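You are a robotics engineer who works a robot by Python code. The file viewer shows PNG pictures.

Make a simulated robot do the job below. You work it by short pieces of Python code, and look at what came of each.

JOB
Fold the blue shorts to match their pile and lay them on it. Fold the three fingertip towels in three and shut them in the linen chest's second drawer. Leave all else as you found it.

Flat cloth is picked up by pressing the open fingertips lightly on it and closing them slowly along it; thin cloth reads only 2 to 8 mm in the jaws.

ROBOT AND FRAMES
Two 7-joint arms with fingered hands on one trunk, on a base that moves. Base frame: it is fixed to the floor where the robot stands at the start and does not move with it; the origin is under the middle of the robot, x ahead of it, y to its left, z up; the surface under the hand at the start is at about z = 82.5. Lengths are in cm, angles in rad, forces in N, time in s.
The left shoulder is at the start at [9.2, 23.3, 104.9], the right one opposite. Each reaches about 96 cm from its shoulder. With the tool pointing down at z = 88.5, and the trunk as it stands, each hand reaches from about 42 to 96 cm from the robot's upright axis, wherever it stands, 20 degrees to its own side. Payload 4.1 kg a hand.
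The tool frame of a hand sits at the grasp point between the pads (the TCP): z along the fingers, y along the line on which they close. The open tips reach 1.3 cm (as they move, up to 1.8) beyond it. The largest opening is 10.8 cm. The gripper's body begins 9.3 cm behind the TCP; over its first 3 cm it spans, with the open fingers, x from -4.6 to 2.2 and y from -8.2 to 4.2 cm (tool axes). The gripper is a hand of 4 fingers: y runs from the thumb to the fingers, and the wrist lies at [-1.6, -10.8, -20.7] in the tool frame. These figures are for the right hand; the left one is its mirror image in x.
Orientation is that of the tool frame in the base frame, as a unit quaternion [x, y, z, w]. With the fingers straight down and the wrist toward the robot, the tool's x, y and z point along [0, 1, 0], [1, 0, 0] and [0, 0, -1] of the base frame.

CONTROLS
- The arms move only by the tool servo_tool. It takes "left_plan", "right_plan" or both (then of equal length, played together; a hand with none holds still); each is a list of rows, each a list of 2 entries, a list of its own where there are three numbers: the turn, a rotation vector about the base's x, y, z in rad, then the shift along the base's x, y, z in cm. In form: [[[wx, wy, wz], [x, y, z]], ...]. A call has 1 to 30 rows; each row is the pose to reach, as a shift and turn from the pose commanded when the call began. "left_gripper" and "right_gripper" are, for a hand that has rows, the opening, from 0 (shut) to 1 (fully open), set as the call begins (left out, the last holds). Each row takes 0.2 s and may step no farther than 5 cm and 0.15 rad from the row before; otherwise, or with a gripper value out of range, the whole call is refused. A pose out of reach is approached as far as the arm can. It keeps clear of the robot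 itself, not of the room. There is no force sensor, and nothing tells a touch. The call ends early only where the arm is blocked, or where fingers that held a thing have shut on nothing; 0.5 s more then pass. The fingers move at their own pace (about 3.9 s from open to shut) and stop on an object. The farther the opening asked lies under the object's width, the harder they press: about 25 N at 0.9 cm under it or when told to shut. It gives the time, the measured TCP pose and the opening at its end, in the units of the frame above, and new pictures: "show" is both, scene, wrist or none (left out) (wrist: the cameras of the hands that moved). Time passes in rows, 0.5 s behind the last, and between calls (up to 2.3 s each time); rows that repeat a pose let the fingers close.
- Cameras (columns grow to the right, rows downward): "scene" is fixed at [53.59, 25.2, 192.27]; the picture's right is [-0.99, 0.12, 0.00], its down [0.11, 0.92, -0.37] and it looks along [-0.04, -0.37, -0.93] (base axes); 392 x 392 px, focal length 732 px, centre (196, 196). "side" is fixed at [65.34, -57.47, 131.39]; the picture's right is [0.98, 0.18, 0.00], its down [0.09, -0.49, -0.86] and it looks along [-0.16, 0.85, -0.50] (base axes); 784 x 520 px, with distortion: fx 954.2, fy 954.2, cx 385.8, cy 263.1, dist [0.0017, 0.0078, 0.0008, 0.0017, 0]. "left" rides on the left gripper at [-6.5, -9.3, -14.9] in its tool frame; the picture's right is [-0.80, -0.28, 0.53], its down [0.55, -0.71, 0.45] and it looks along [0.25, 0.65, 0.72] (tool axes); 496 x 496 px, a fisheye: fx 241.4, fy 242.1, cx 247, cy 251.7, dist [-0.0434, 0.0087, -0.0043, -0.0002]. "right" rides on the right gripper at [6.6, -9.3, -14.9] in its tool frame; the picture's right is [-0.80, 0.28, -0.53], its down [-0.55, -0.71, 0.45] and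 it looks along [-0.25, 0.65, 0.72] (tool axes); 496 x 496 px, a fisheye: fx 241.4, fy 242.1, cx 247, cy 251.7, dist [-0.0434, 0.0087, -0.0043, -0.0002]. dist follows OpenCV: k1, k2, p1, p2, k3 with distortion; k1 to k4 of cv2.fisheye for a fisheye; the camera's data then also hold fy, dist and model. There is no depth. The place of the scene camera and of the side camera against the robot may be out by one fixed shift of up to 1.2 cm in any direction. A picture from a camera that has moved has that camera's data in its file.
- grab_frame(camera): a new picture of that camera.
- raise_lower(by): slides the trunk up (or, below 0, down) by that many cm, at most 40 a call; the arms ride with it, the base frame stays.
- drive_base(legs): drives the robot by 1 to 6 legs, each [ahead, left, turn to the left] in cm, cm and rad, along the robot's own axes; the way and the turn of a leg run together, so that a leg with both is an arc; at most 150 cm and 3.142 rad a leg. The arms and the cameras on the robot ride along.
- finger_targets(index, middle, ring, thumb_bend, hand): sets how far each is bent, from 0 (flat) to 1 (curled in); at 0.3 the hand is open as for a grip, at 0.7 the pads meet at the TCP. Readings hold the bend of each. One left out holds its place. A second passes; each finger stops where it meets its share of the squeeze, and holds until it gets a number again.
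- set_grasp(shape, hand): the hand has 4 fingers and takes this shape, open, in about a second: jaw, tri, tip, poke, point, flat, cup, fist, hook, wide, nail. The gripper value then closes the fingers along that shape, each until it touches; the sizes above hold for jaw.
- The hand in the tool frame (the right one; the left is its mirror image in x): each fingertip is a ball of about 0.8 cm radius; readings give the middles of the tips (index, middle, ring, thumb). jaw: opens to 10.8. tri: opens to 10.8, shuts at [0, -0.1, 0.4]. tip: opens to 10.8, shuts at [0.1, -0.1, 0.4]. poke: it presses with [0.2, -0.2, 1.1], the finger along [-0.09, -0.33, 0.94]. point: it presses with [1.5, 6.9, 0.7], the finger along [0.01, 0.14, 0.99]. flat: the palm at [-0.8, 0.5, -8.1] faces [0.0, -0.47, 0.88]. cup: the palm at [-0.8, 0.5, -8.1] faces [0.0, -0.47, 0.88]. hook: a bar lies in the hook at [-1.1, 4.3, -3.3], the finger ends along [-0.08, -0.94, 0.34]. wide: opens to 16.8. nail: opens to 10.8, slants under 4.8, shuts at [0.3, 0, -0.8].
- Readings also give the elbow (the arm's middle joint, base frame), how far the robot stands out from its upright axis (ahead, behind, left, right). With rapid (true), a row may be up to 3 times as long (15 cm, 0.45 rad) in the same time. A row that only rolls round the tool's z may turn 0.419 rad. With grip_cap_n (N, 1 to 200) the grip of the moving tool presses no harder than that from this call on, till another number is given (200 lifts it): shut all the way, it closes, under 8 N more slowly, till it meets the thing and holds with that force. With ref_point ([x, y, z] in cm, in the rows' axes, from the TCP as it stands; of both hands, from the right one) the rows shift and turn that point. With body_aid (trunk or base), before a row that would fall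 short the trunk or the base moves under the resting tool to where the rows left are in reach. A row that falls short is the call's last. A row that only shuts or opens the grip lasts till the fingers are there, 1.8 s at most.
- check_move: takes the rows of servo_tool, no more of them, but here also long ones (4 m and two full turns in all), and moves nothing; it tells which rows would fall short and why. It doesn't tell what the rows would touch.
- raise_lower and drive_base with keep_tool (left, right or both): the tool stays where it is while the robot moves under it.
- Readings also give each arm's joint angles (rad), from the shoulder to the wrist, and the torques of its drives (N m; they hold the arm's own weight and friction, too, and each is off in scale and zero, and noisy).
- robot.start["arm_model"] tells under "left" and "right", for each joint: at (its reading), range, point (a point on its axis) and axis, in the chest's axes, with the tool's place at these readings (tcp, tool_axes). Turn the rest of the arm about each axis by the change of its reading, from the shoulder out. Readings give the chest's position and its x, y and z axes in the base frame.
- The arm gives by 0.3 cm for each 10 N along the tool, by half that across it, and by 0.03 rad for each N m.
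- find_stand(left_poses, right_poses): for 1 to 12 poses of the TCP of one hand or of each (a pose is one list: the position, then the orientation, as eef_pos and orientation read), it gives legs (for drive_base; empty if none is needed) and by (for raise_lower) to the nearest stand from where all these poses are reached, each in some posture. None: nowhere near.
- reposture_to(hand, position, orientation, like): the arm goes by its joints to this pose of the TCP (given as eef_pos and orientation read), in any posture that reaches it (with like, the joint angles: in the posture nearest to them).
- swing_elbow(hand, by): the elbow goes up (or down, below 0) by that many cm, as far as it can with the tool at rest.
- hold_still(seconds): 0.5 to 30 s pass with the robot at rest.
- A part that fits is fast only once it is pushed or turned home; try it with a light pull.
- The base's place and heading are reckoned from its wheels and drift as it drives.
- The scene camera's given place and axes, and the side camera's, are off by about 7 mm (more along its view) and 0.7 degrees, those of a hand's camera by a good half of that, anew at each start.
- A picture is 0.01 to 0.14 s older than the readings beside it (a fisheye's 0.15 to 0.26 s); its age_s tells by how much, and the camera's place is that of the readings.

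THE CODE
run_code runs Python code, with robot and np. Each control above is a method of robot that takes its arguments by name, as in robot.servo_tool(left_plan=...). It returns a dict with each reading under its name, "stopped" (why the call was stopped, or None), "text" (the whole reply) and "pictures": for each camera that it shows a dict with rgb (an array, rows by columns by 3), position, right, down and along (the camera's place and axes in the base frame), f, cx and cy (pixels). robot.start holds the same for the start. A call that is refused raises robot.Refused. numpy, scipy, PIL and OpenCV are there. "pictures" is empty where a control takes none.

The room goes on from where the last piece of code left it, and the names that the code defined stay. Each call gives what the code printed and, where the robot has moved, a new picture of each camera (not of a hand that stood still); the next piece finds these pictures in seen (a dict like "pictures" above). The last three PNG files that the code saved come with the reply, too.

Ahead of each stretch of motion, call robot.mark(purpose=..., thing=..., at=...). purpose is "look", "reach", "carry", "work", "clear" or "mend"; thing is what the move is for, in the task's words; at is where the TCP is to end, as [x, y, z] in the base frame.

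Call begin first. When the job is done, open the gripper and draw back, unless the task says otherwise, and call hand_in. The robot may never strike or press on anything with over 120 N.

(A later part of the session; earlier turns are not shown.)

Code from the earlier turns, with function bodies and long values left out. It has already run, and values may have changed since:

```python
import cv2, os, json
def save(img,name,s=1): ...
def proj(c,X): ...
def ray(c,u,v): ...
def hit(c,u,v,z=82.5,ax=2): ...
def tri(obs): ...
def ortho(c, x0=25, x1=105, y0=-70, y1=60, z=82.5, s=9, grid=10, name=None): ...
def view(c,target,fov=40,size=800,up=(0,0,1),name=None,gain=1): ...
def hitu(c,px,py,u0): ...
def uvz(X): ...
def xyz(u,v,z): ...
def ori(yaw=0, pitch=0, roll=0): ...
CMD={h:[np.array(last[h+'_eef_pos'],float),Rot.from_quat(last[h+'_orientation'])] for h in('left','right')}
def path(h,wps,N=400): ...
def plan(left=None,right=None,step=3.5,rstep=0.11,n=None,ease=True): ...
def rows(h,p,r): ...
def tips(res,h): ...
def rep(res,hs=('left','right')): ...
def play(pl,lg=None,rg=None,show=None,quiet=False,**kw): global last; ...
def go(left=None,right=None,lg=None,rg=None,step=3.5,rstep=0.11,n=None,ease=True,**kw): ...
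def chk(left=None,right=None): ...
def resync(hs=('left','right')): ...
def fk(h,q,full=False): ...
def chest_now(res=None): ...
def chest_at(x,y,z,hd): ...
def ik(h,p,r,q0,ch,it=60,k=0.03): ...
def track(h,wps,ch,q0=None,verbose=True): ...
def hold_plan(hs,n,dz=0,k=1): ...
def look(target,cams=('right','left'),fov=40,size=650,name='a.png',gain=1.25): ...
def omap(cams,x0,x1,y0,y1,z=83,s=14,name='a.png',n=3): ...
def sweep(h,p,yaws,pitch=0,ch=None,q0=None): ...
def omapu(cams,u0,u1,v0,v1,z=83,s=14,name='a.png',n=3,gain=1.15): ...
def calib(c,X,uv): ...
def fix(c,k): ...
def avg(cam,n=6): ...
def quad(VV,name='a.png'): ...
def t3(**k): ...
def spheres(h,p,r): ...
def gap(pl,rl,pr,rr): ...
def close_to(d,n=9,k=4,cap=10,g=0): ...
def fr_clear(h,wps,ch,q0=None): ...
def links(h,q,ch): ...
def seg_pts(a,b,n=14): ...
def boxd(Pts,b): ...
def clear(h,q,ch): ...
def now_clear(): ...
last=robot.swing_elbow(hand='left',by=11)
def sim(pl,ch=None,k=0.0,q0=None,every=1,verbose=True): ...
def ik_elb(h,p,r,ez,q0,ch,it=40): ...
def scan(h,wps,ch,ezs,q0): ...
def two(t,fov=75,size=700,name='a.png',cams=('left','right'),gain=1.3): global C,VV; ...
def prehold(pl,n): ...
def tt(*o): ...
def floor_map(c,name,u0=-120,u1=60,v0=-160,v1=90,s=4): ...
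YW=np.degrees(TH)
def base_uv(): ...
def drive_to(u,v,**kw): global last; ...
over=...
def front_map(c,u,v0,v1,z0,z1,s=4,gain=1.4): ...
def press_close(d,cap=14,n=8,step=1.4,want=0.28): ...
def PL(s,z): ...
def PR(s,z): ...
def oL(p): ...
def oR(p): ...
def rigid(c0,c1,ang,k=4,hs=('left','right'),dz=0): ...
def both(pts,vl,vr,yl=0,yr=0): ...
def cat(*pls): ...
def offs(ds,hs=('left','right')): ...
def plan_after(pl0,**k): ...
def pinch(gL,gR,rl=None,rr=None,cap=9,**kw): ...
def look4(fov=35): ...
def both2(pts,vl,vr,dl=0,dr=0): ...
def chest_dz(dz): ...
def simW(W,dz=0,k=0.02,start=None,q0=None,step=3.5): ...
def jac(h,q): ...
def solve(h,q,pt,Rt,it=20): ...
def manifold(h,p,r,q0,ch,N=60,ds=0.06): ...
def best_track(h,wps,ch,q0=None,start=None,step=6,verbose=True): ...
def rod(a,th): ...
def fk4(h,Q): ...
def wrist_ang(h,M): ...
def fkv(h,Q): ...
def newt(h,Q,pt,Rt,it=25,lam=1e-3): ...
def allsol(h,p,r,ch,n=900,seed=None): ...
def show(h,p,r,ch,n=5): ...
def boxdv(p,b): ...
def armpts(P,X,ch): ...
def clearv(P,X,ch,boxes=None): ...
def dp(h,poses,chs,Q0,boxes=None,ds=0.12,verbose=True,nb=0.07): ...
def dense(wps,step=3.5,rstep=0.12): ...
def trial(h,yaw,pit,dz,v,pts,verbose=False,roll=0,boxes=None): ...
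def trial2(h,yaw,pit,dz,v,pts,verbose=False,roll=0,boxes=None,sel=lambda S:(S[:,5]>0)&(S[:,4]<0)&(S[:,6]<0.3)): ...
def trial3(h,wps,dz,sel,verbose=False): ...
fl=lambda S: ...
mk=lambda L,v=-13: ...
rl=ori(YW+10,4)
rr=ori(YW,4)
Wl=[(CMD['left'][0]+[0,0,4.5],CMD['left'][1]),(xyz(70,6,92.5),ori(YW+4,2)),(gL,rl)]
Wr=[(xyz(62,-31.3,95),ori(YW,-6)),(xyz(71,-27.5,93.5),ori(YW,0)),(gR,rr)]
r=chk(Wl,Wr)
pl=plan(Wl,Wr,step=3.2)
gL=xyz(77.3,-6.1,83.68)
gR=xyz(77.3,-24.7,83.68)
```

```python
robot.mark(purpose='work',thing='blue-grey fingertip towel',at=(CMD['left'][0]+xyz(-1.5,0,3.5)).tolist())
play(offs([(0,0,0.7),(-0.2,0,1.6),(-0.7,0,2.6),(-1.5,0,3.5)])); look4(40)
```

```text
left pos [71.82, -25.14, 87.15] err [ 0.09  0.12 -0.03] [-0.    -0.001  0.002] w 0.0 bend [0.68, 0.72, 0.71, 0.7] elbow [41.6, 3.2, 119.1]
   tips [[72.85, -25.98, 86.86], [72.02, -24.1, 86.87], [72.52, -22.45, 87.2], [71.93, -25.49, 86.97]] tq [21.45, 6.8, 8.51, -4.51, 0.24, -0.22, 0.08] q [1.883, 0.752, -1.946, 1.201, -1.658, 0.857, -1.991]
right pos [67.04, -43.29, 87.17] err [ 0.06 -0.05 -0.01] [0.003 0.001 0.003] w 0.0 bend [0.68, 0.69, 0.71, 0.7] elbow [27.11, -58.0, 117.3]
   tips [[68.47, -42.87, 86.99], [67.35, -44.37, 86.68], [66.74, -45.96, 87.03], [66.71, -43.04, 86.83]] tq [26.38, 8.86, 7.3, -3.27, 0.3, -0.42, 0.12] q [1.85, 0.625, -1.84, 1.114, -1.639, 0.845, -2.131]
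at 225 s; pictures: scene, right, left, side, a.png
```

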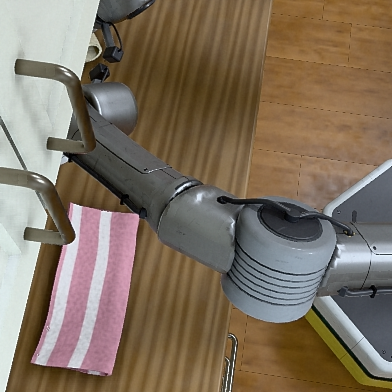

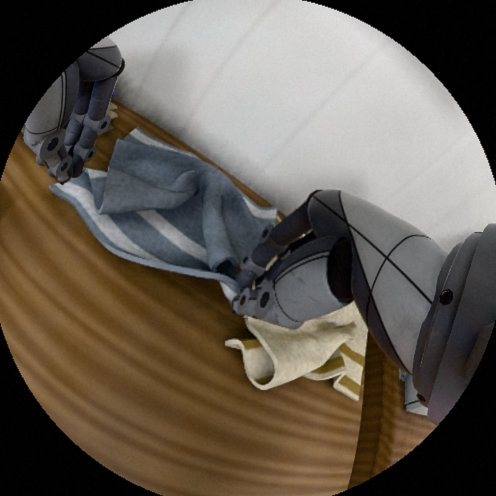

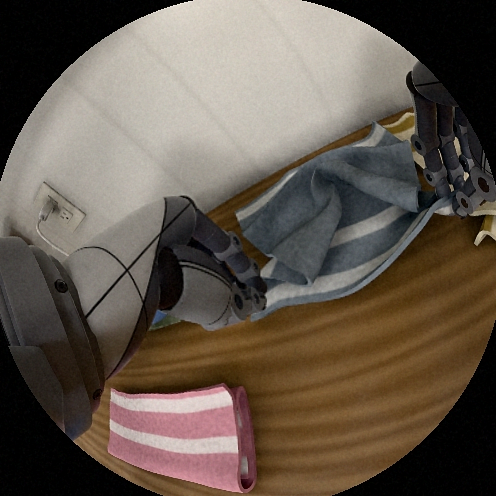

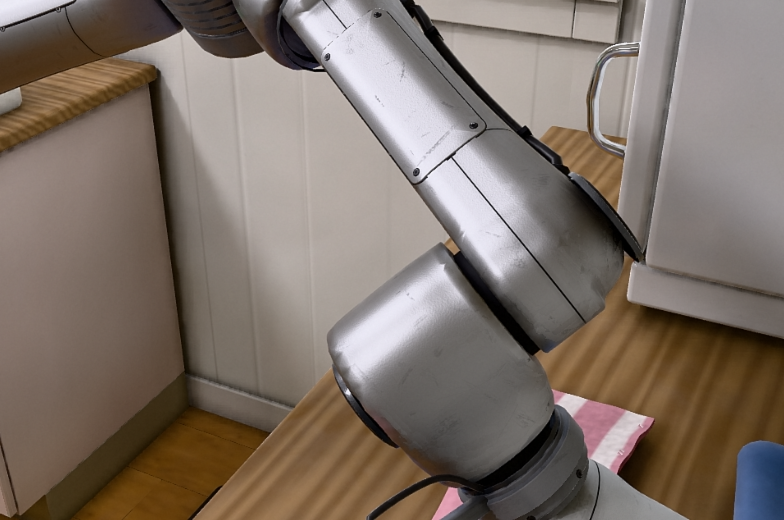

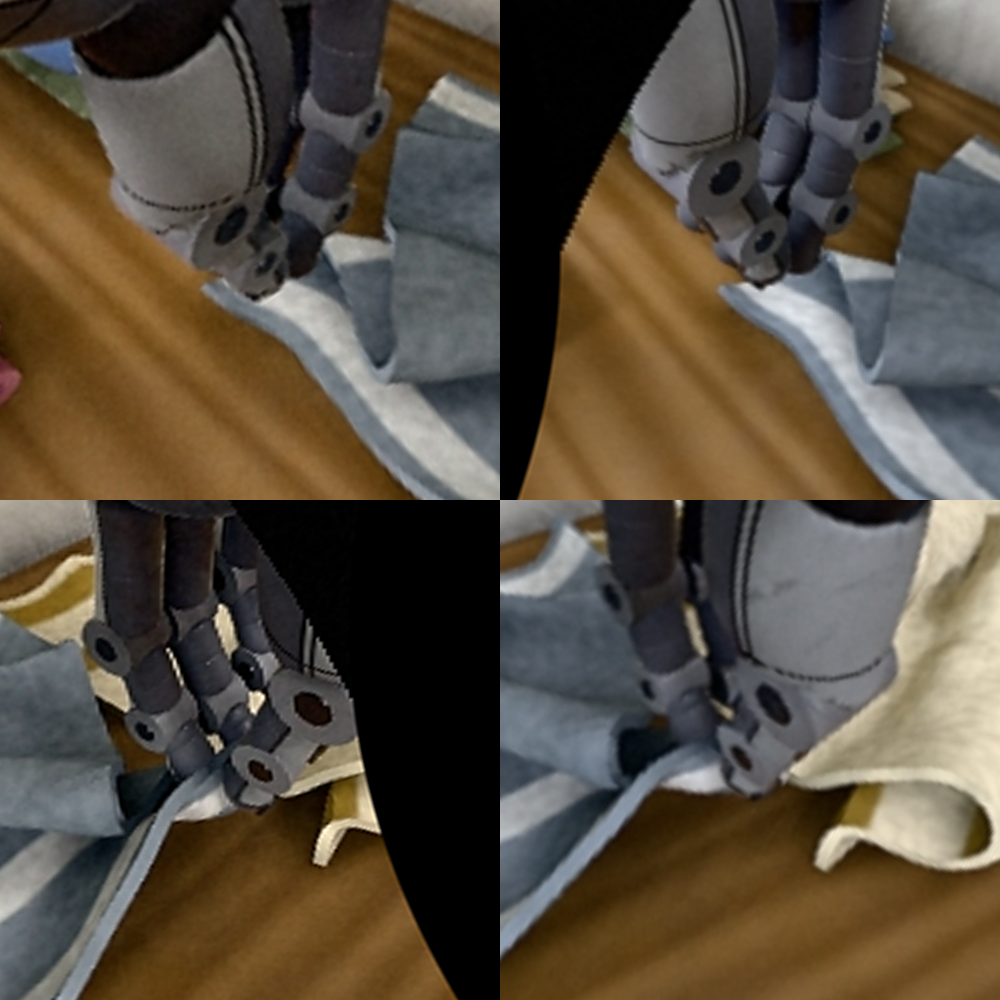

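```python
omapu(['left','right'],68,88,-18,2,z=82.8,s=38,name='a.png',n=4)
two(xyz(77,-7,83),fov=30,size=700,name='b.png')
print([uvz(t).round(1) for t in tips(last,'left')])
```

```text
[array([77.1, -6.5, 86.9]), array([75.8, -4.9, 86.9]), array([75.8, -3.2, 87.2]), array([76.1, -6.3, 87. ])]
at 225 s; pictures: a.png, b.png
```

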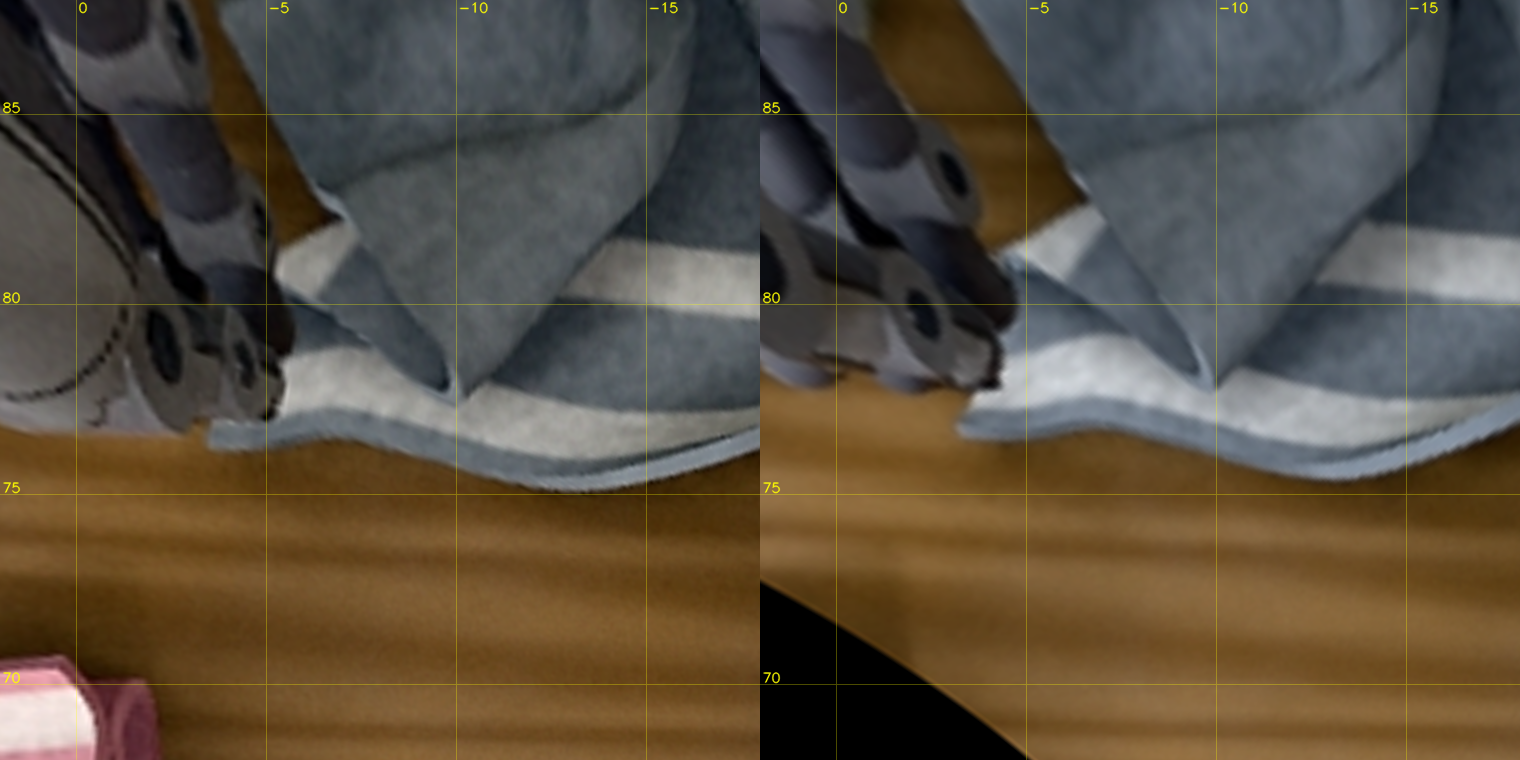

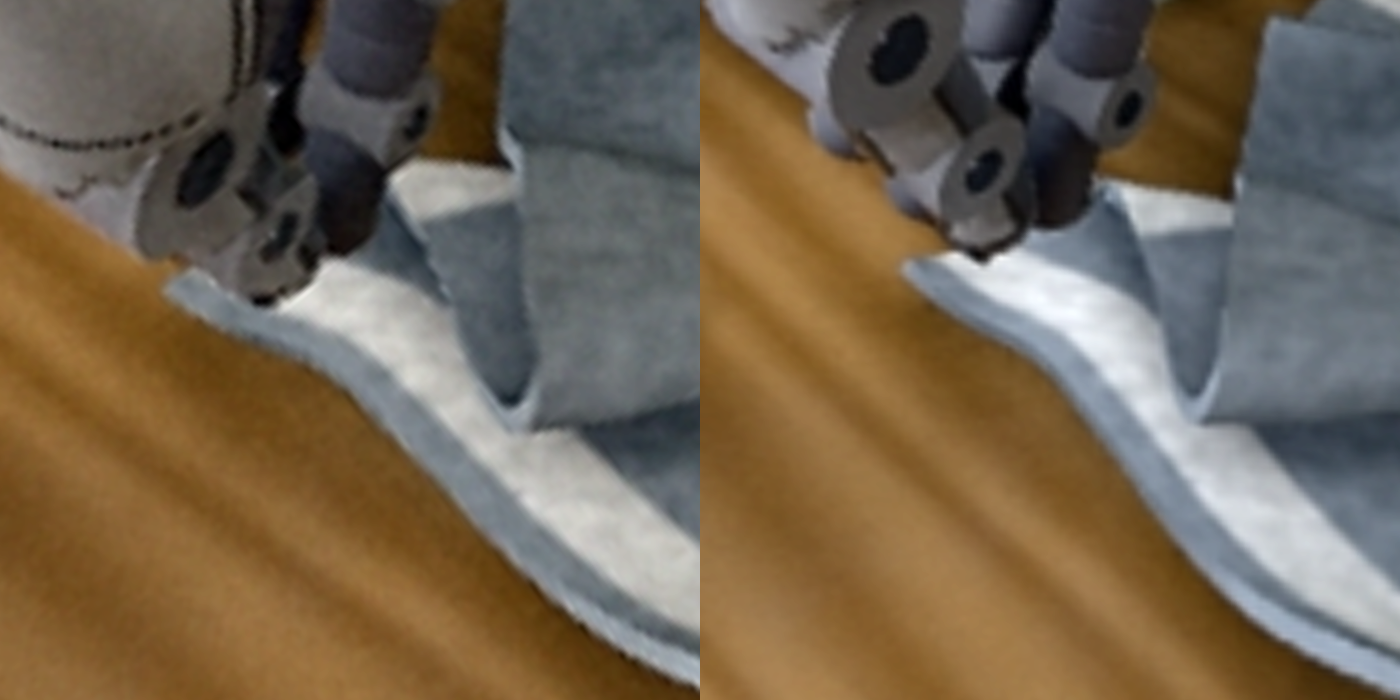

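```python
rl=ori(YW+3,5,3); gL=xyz(77.5,-5.6,83.5)
print(gap(gL,rl,*CMD['right']))
robot.mark(purpose='mend',thing='blue-grey fingertip towel',at=gL.tolist())
go(left=[(xyz(77.0,-5.7,86.6),ori(YW+5,5,2)),(xyz(77.5,-5.6,85.3),rl),(gL,rl)],lg=0.28,n=8)
print([uvz(t).round(2) for t in tips(last,'left')])
look({'left':gL,'right':gL},fov=30,size=700,name='a.png')
```

```text
1.3381731607123726
left pos [73.6, -25.12, 84.05] err [0.1  0.09 0.55] [-0.006  0.002 -0.001] w 2.97 bend [0.59, 0.59, 0.59, 0.6] elbow [42.5, 2.9, 116.5]
   tips [[75.74, -26.46, 83.79], [76.14, -24.73, 83.94], [76.41, -22.89, 84.42], [71.43, -24.51, 83.55]] tq [15.67, 4.21, 5.39, -2.0, 0.63, 0.09, -0.03] q [1.81, 0.73, -1.934, 1.134, -1.676, 0.766, -2.145]
[array([79.98, -6.23, 83.79]), array([79.93, -4.46, 83.94]), array([79.73, -2.61, 84.42]), array([75.33, -5.45, 83.55])]
at 228 s; pictures: scene, left, side, a.png
```

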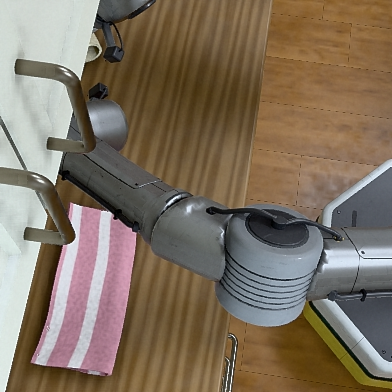

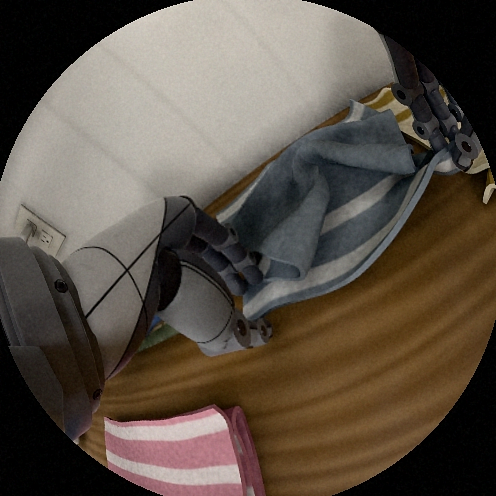

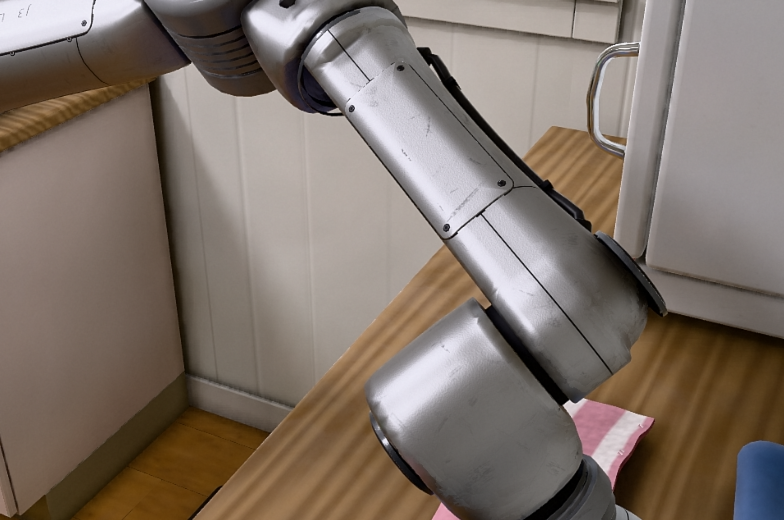

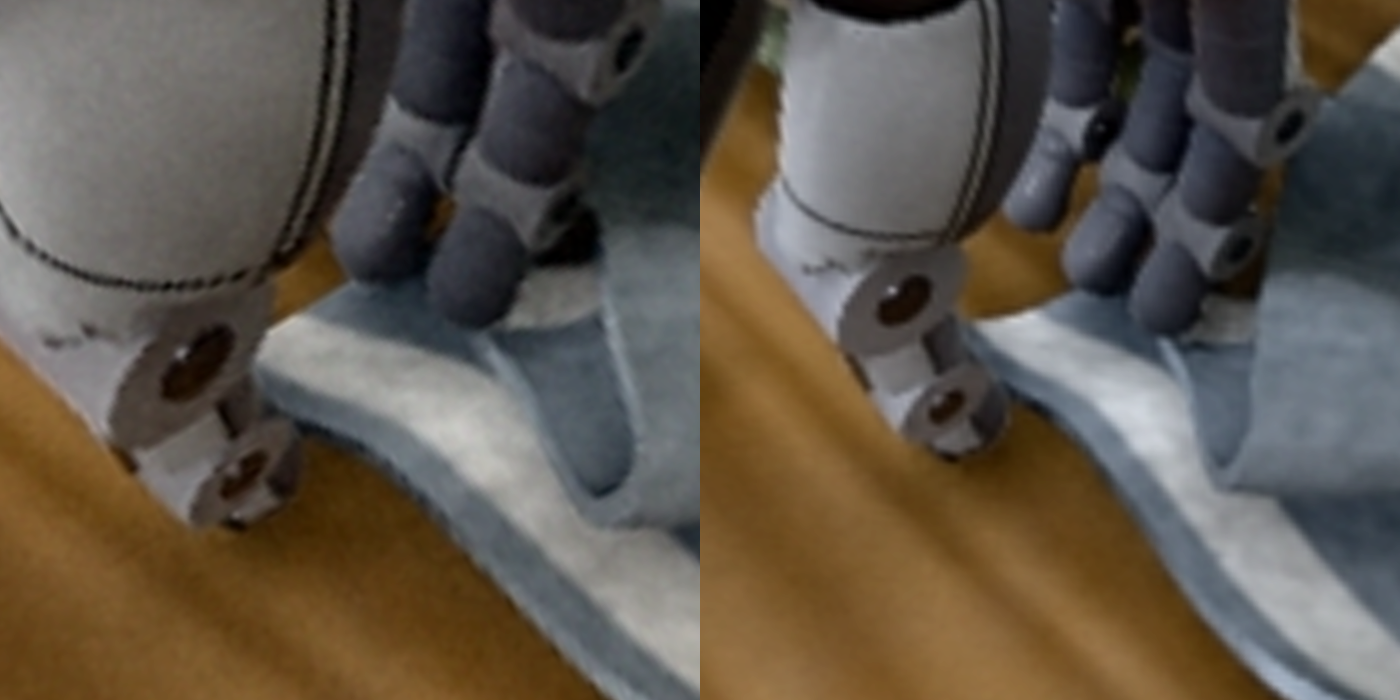

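```python
close_to({'left':(xyz(77.5,-5.6,83.45),ori(YW+3,8,3))},n=8,k=1,cap=10)
print([uvz(t).round(2) for t in tips(last,'left')])
look({'left':gL,'right':gL},fov=30,size=700,name='a.png')
```

```text
left pos [73.71, -25.16, 84.16] err [0.21 0.05 0.71] [-0.009 -0.009 -0.001] w 0.0 bend [0.68, 0.71, 0.72, 0.7] elbow [42.3, 2.9, 117.2]
   tips [[74.36, -26.18, 83.75], [74.28, -24.18, 83.79], [74.29, -22.51, 84.21], [72.79, -25.05, 83.6]] tq [14.03, 3.43, 3.84, -0.84, 1.02, 0.36, -0.11] q [1.834, 0.735, -1.963, 1.19, -1.782, 0.733, -2.019]
[array([78.58, -6.31, 83.75]), array([77.99, -4.4 , 83.79]), array([77.57, -2.79, 84.21]), array([76.77, -5.63, 83.6 ])]
at 230 s; pictures: scene, left, side, a.png
```

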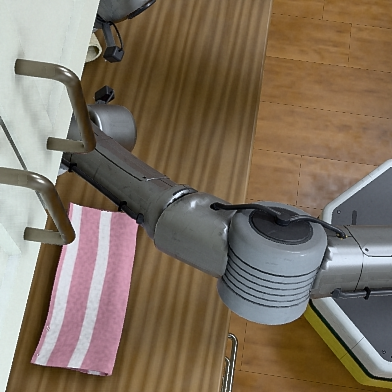

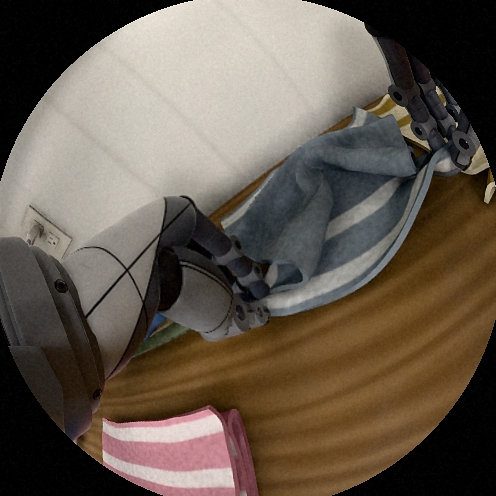

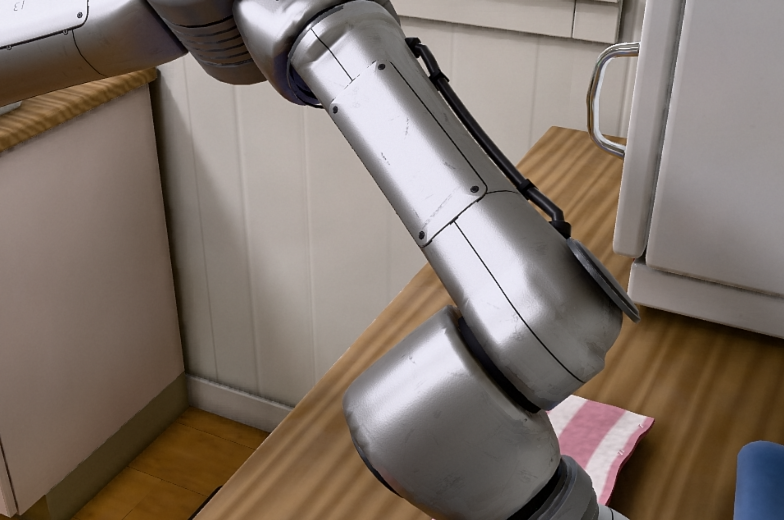

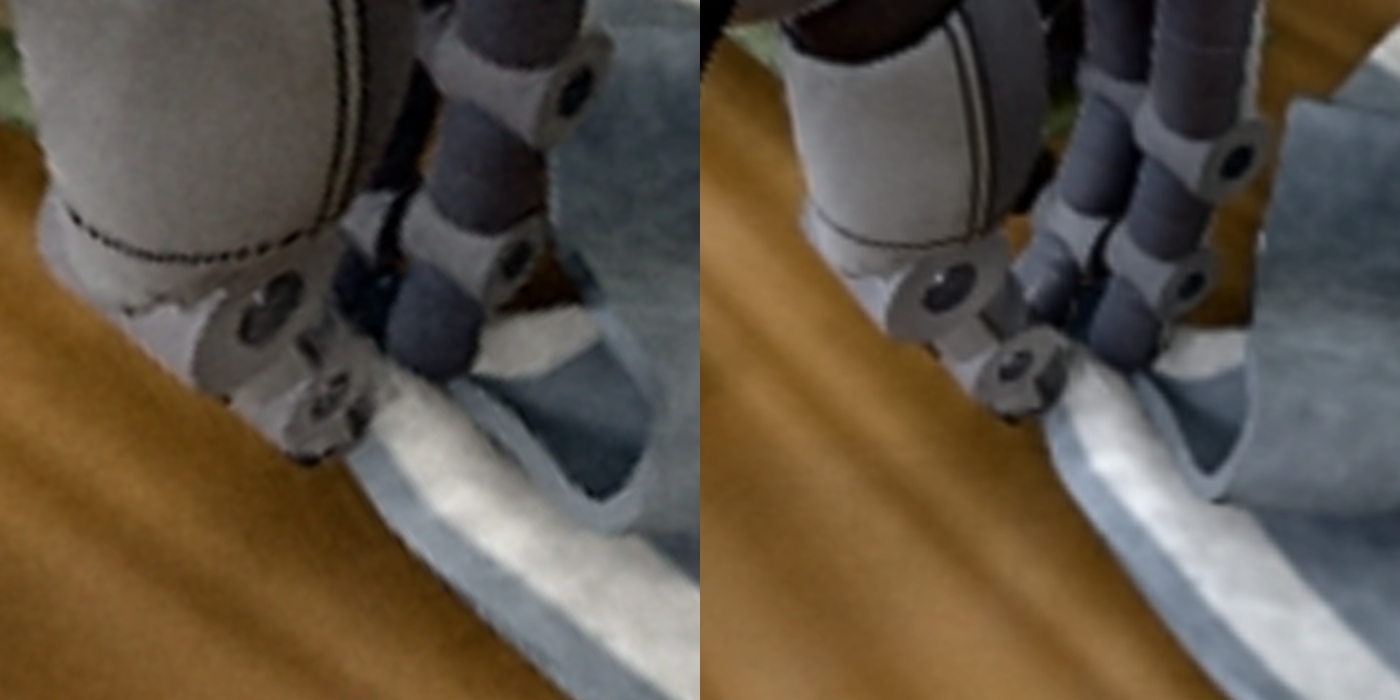

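```python
Wl=[(xyz(76.8,-5.6,87),ori(YW+2,8,2)),(xyz(73.5,-5.6,94),ori(YW,14)),(xyz(68,-6.5,101),ori(YW,22))]
Wr=[(xyz(76,-24.7,88),ori(YW,6)),(xyz(73.5,-24.9,94),ori(YW,14)),(xyz(68,-25.9,101),ori(YW,22))]
r=chk(Wl,Wr); pl=plan(Wl,Wr,step=2.4); s=sim(pl)
robot.mark(purpose='work',thing='blue-grey fingertip towel',at=Wl[-1][0].tolist())
play(pl); now_clear()
two(xyz(71,-16,93),fov=95,size=750,name='a.png')
```

```text
every row is in reach
left fingertips at the last pose, as now bent (base frame): [[64.8, -24.7, 100.8], [64.9, -22.7, 100.6], [64.9, -20.9, 101.0], [63.4, -23.4, 100.2]]
right fingertips at the last pose, as now bent (base frame): [[60.7, -41.9, 101.2], [59.7, -43.5, 100.7], [58.9, -45.1, 101.1], [59.1, -42.1, 100.6]]
left clear {'cab': 7.8} minmarg 0.61 j3 maxerr 0.0 end q [ 2.16  1.   -1.94  1.71 -2.02  0.86 -1.69] elb [ 31.  20. 128.]
right clear {'cab': 7.7} minmarg 0.66 j3 maxerr 0.0 end q [ 2.17  0.83 -1.9   1.64 -2.    0.93 -1.62] elb [ 34. -53. 129.]
left pos [64.11, -23.52, 101.0] err [0.03 0.13 0.  ] [ 0.001  0.004 -0.003] w 0.0 bend [0.68, 0.72, 0.72, 0.7] elbow [35.1, 11.4, 128.4]
   tips [[64.74, -24.73, 100.84], [64.31, -22.51, 100.62], [64.85, -20.91, 100.93], [63.63, -23.49, 100.51]] tq [17.51, 3.25, 8.73, -4.71, -0.52, -0.07, 0.13] q [2.168, 1.012, -1.932, 1.724, -2.016, 0.873, -1.696]
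right pos [59.13, -42.37, 101.03] err [0.   0.04 0.03] [-0.     0.007  0.004] w 0.0 bend [0.67, 0.69, 0.71, 0.7] elbow [18.6, -60.3, 129.2]
   tips [[60.55, -41.94, 101.24], [59.56, -43.48, 100.75], [58.85, -45.05, 101.02], [58.97, -42.08, 100.6]] tq [21.43, 6.62, 7.11, -3.85, -0.59, -0.05, 0.16] q [2.185, 0.838, -1.899, 1.648, -1.984, 0.934, -1.623]
left {'cab': 7.8}
right {'cab': 7.6}
at 233 s; pictures: scene, right, left, side, a.png
```

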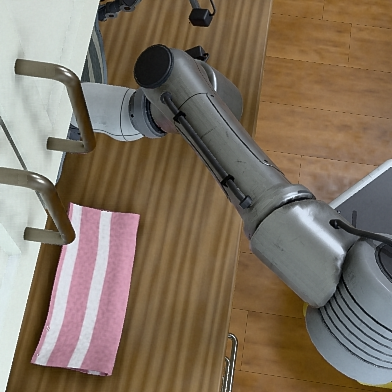

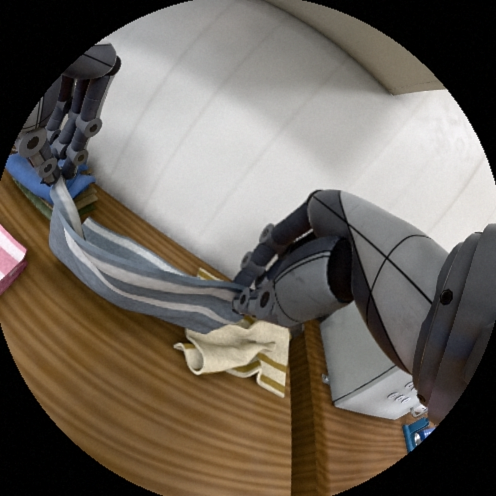

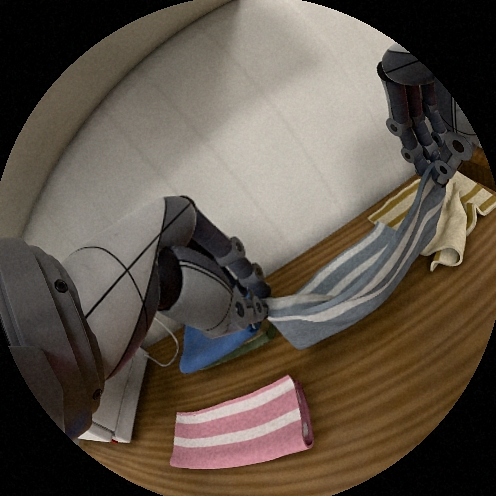

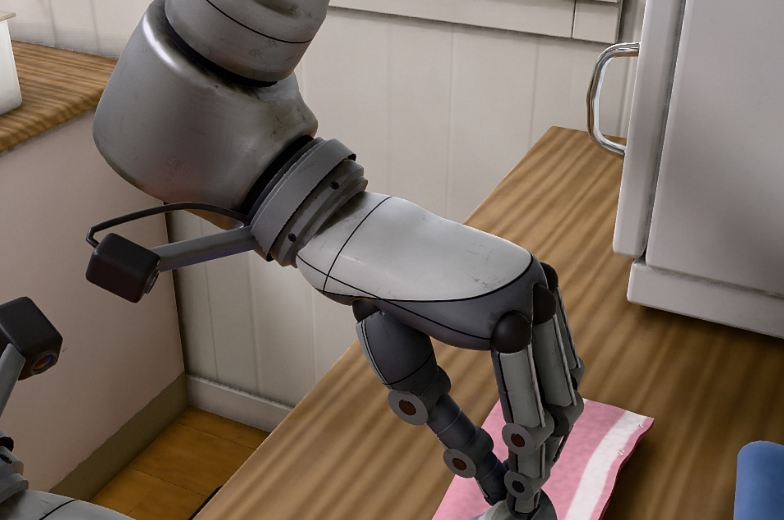

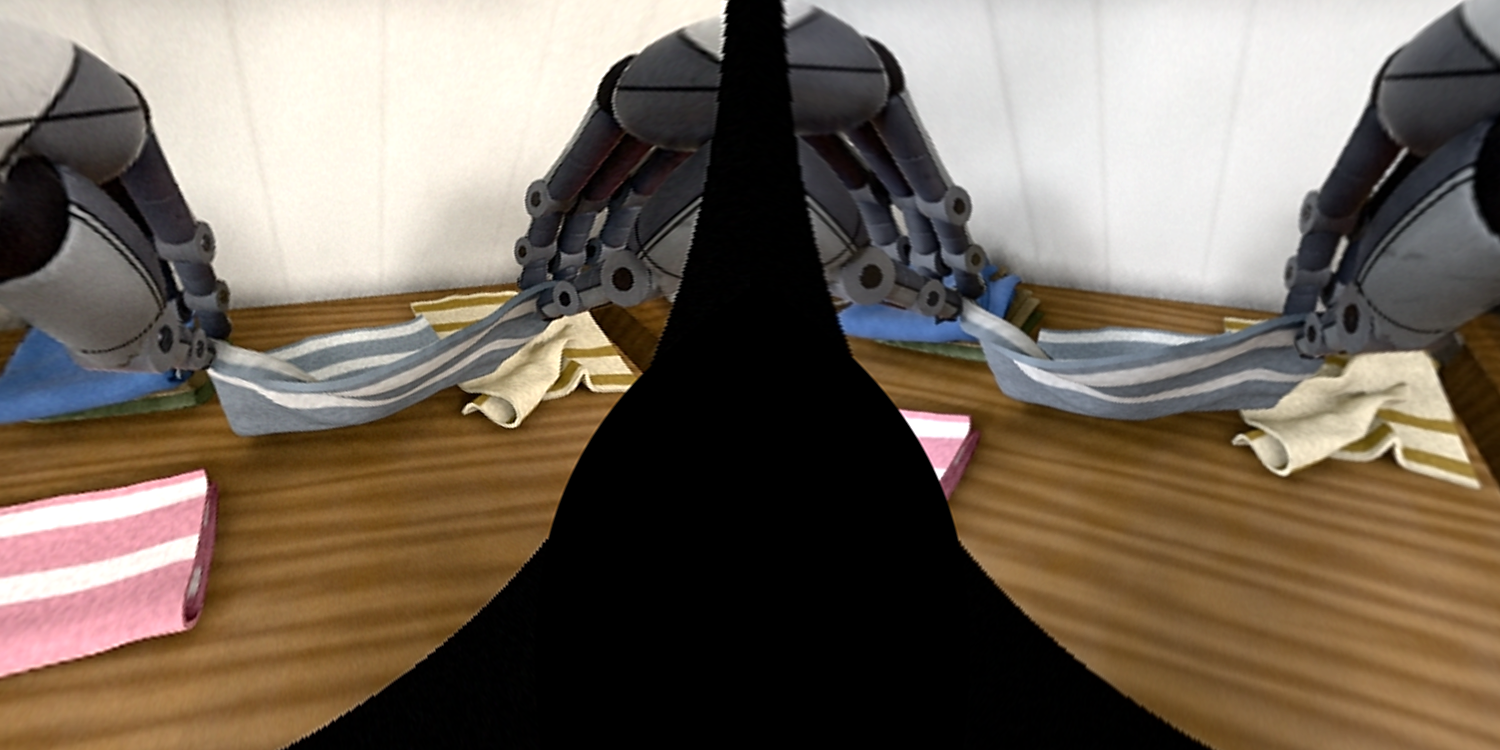

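```python
Wl=[(xyz(60,-7,109,),ori(YW,28)),(xyz(50,-9.5,116),ori(YW,33)),(xyz(40,-12,116.5),ori(YW,30))]
Wr=[(xyz(60,-27.1,109),ori(YW,28)),(xyz(50,-29.9,116),ori(YW,33)),(xyz(40,-32.4,116.5),ori(YW,30))]
r=chk(Wl,Wr); pl=plan(Wl,Wr,step=2.8); s=sim(pl)
robot.mark(purpose='work',thing='blue-grey fingertip towel',at=Wl[-1][0].tolist())
play(pl); now_clear()
two(xyz(41,-22,102),fov=90,size=750,name='a.png')
```

```text
every row is in reach
left fingertips at the last pose, as now bent (base frame): [[36.3, -22.9, 116.4], [35.9, -20.7, 116.1], [36.4, -19.1, 116.5], [35.3, -21.7, 115.9]]
right fingertips at the last pose, as now bent (base frame): [[31.9, -41.1, 116.9], [31.0, -42.7, 116.3], [30.2, -44.2, 116.6], [30.4, -41.3, 116.1]]
left clear {'cab': 7.8, 'cabhandle': 7.9} minmarg 0.24 j1 maxerr 0.0 end q [ 2.73  1.15 -1.72  2.25 -1.68  1.34 -1.46] elb [ 16.  21. 138.]
right clear {'cab': 7.7} minmarg 0.21 j4 maxerr 0.0 end q [ 2.74  1.31 -1.77  2.3  -1.69  1.3  -1.57] elb [ 13. -66. 136.]
left pos [35.68, -21.79, 116.52] err [0.07 0.03 0.02] [-0.001 -0.002 -0.003] w 0.0 bend [0.68, 0.72, 0.72, 0.7] elbow [22.3, 16.7, 137.3]
   tips [[36.33, -23.0, 116.5], [35.93, -20.79, 116.13], [36.43, -19.18, 116.46], [35.27, -21.77, 115.97]] tq [7.93, -1.0, 5.57, -5.38, -1.16, 0.07, 0.09] q [2.635, 1.168, -1.604, 2.253, -1.693, 1.408, -1.473]
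right pos [30.44, -41.56, 116.52] err [ 0.04 -0.02  0.02] [ 0.001  0.    -0.001] w 0.0 bend [0.67, 0.69, 0.71, 0.7] elbow [-2.5, -67.9, 134.7]
   tips [[31.94, -41.18, 116.91], [30.89, -42.68, 116.34], [30.14, -44.23, 116.56], [30.34, -41.29, 116.07]] tq [8.48, -3.55, 4.02, -6.4, -0.86, 0.09, 0.13] q [2.644, 1.319, -1.641, 2.304, -1.696, 1.375, -1.576]
left {}
right {}
at 237 s; pictures: scene, right, left, side, a.png
```

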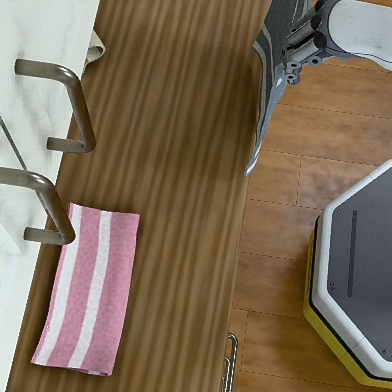

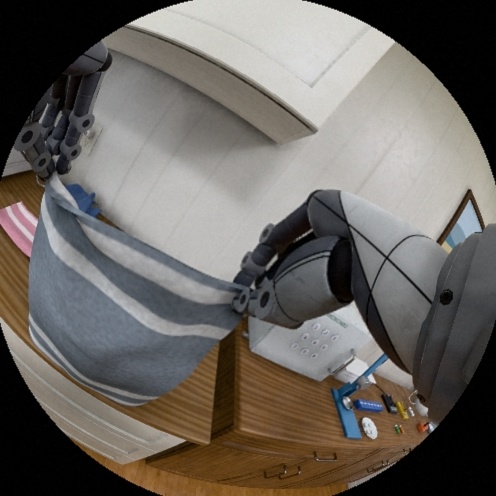

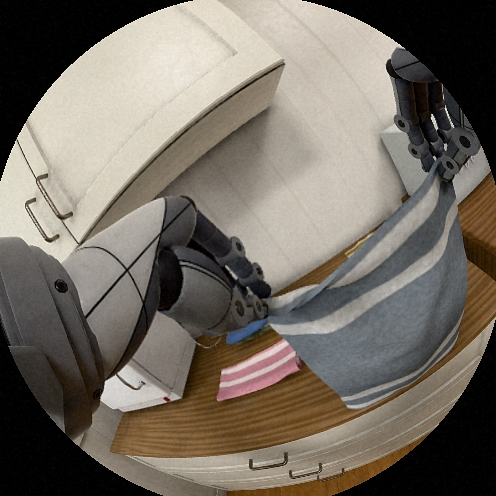

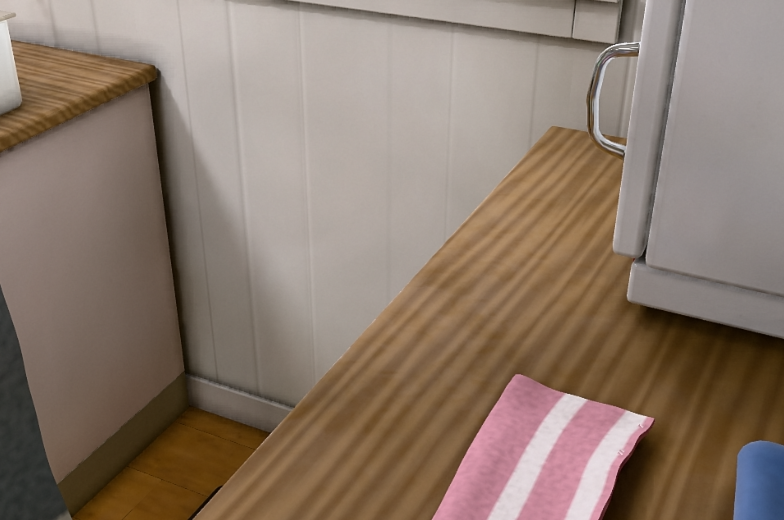

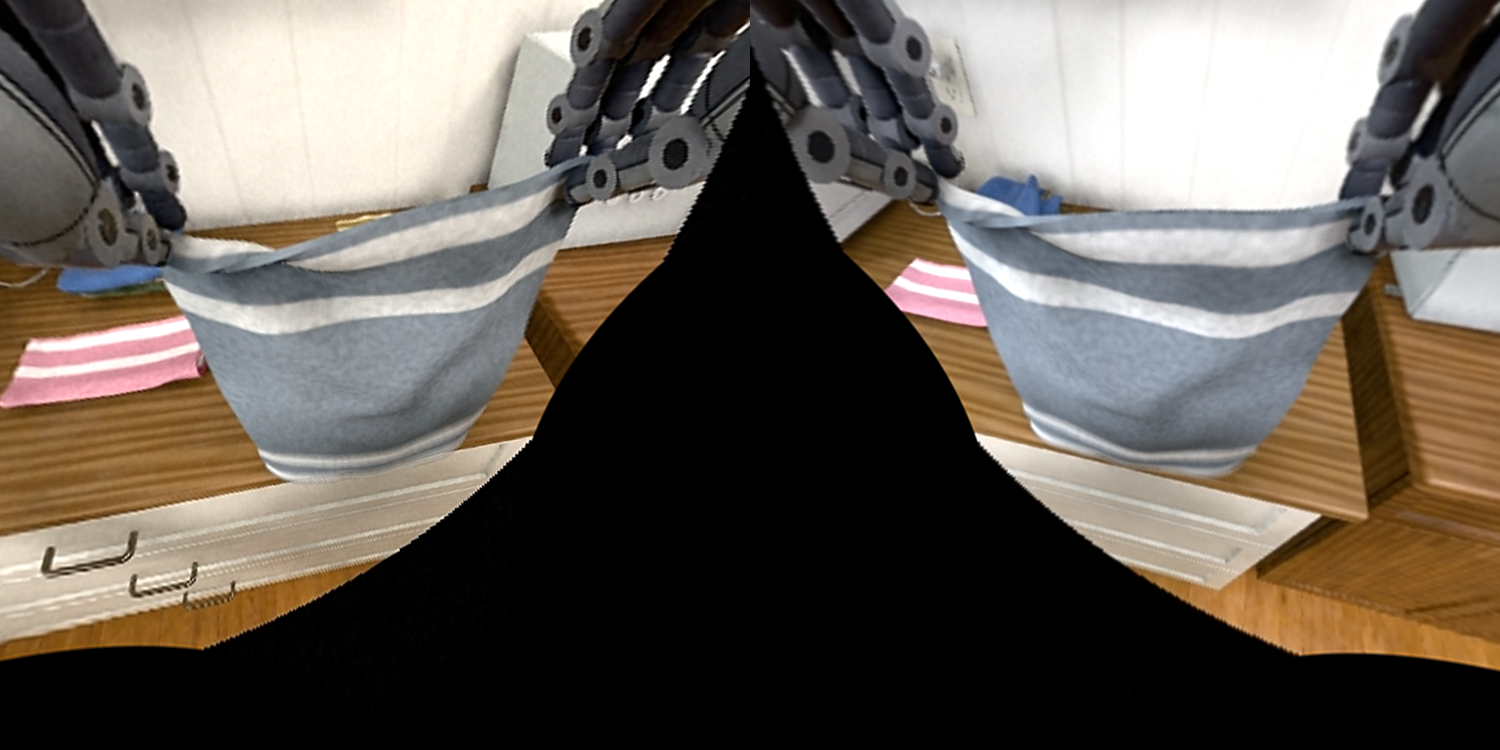

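```python
print('twist',t3(left=(285,261),right=(285,226)))
print('stripeL',t3(left=(172,290),right=(203,232)),'stripeR',t3(left=(560,235),right=(605,300)))
print('botL',t3(left=(272,472),right=(280,425)),'botR',t3(left=(462,447),right=(492,468)))
print([uvz(t).round(1) for t in tips(last,'left')],[uvz(t).round(1) for t in tips(last,'right')])
look({'left':CMD['left'][0]+[0,0,-1],'right':CMD['left'][0]+[0,0,-1],'left2':CMD['right'][0]+[0,0,-1],'right2':CMD['right'][0]+[0,0,-1]},fov=36,size=500,name='a.png')
sc=avg('scene',4); save(cv2.resize(sc['rgb'][0:200,190:390],None,fx=4,fy=4,interpolation=cv2.INTER_CUBIC),'b.png')
```

```text
twist (array([ 40.3, -17.4, 113.8]), array([0.25, 0.25]))
stripeL (array([ 41.8, -11.3, 111.8]), array([0.15, 0.15])) stripeR (array([ 43.1, -34.8, 110.5]), array([0.19, 0.19]))
botL (array([ 41. , -11.5,  89.4]), array([0.3, 0.3])) botR (array([ 45.3, -35.5,  78.4]), array([1.53, 1.53]))
[array([ 41. , -13. , 116.5]), array([ 40. , -10.9, 116.1]), array([ 40.1,  -9.2, 116.5]), array([ 39.7, -12. , 116. ])] [array([ 41.4, -31.7, 116.9]), array([ 40.8, -33.4, 116.3]), array([ 40.4, -35.1, 116.6]), array([ 39.9, -32.2, 116.1])]
at 239 s; pictures: a.png, b.png
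```

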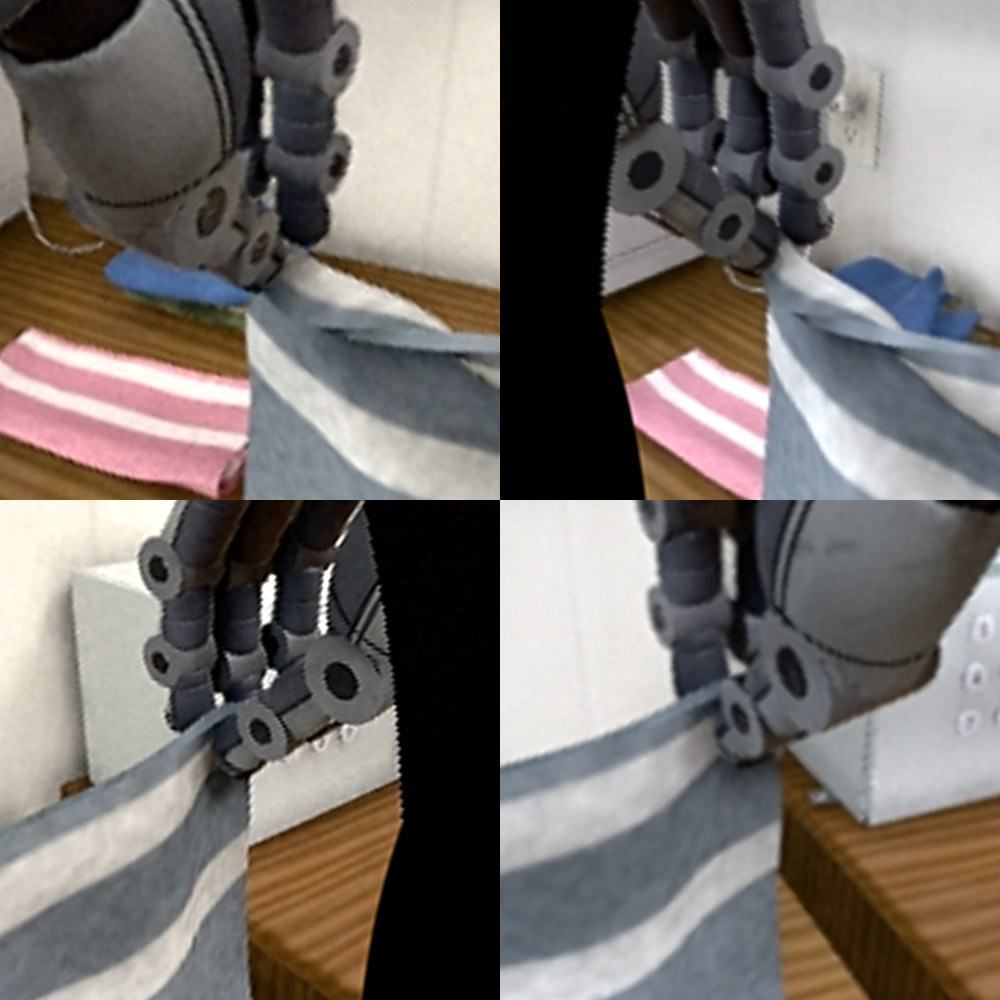

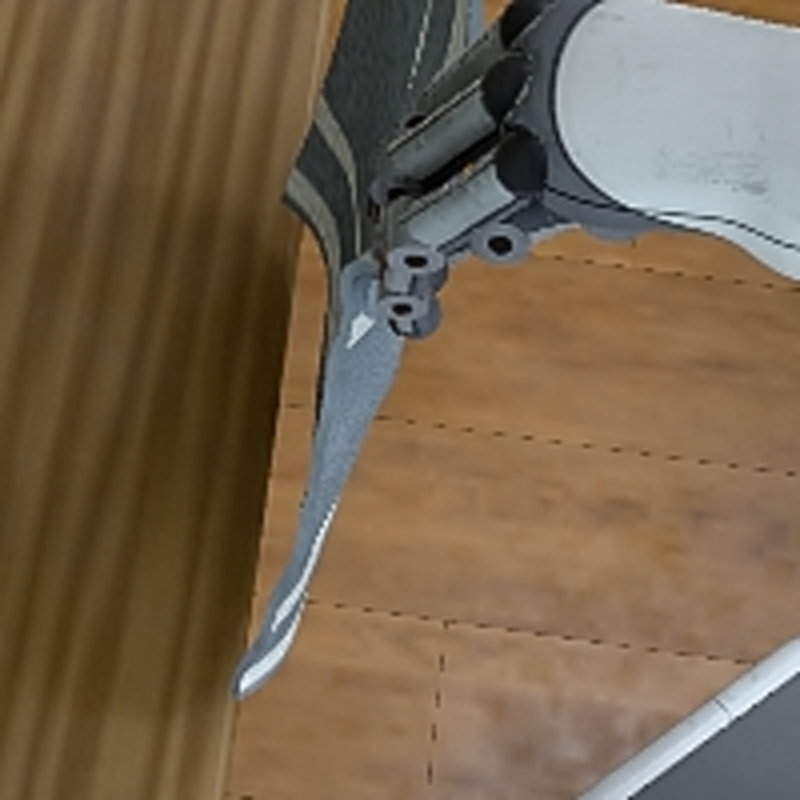

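```python
pts=[(38.2,113.5,22),(39.0,109.5,15),(46,106,12),(57,100.5,8),(69.5,96,8)]
Wl=[(xyz(u,-11.3,z),ori(YW,p)) for u,z,p in pts]
Wr=[(xyz(u+0.9*(i>2),-32.7,z+0.9),ori(YW,p)) for i,(u,z,p) in enumerate(pts)]
r=chk(Wl,Wr); pl=plan(Wl,Wr,step=2.6); s=sim(pl)
if 'short' not in r['text']:
    robot.mark(purpose='work',thing='blue-grey fingertip towel',at=Wl[-1][0].tolist())
    play(pl); now_clear()
    omapu(['scene','left','right'],38,74,-42,-4,z=82.8,s=15,name='a.png')
```

```text
every row is in reach
left fingertips at the last pose, as now bent (base frame): [[65.0, -29.8, 95.6], [64.5, -27.6, 95.7], [65.1, -26.0, 96.0], [63.8, -28.5, 95.6]]
right fingertips at the last pose, as now bent (base frame): [[61.4, -49.2, 96.8], [60.2, -50.7, 96.4], [59.5, -52.3, 96.9], [59.6, -49.3, 96.6]]
left clear {'cab': 7.6} minmarg 0.25 j4 maxerr 0.0 end q [ 1.99  0.85 -1.8   1.44 -1.74  0.94 -1.99] elb [ 36.  16. 123.]
right clear {'cab': 6.6} minmarg 0.22 j4 maxerr 0.0 end q [ 1.99  0.92 -1.83  1.43 -1.69  0.9  -2.1 ] elb [ 35. -58. 124.]
left pos [64.48, -28.55, 95.94] err [ 0.17  0.13 -0.06] [-0.001 -0.004  0.001] w 0.0 bend [0.67, 0.72, 0.72, 0.7] elbow [39.3, 6.5, 123.6]
   tips [[65.18, -29.72, 95.51], [64.59, -27.51, 95.58], [65.19, -25.93, 95.86], [64.0, -28.66, 95.58]] tq [19.4, 6.89, 8.84, -3.38, -0.19, -0.18, 0.13] q [1.986, 0.866, -1.777, 1.471, -1.763, 0.962, -1.974]
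right pos [59.86, -49.54, 96.88] err [ 0.15  0.06 -0.02] [ 0.004 -0.001 -0.002] w 0.0 bend [0.67, 0.69, 0.71, 0.7] elbow [18.9, -65.4, 123.9]
   tips [[61.34, -49.16, 96.75], [60.2, -50.63, 96.44], [59.55, -52.21, 96.76], [59.61, -49.22, 96.52]] tq [23.09, 6.38, 7.79, -3.07, -0.1, -0.4, 0.21] q [1.995, 0.932, -1.819, 1.452, -1.7, 0.906, -2.077]
left {}
right {'cab': 7.3}
at 244 s; pictures: scene, right, left, side, a.png
```

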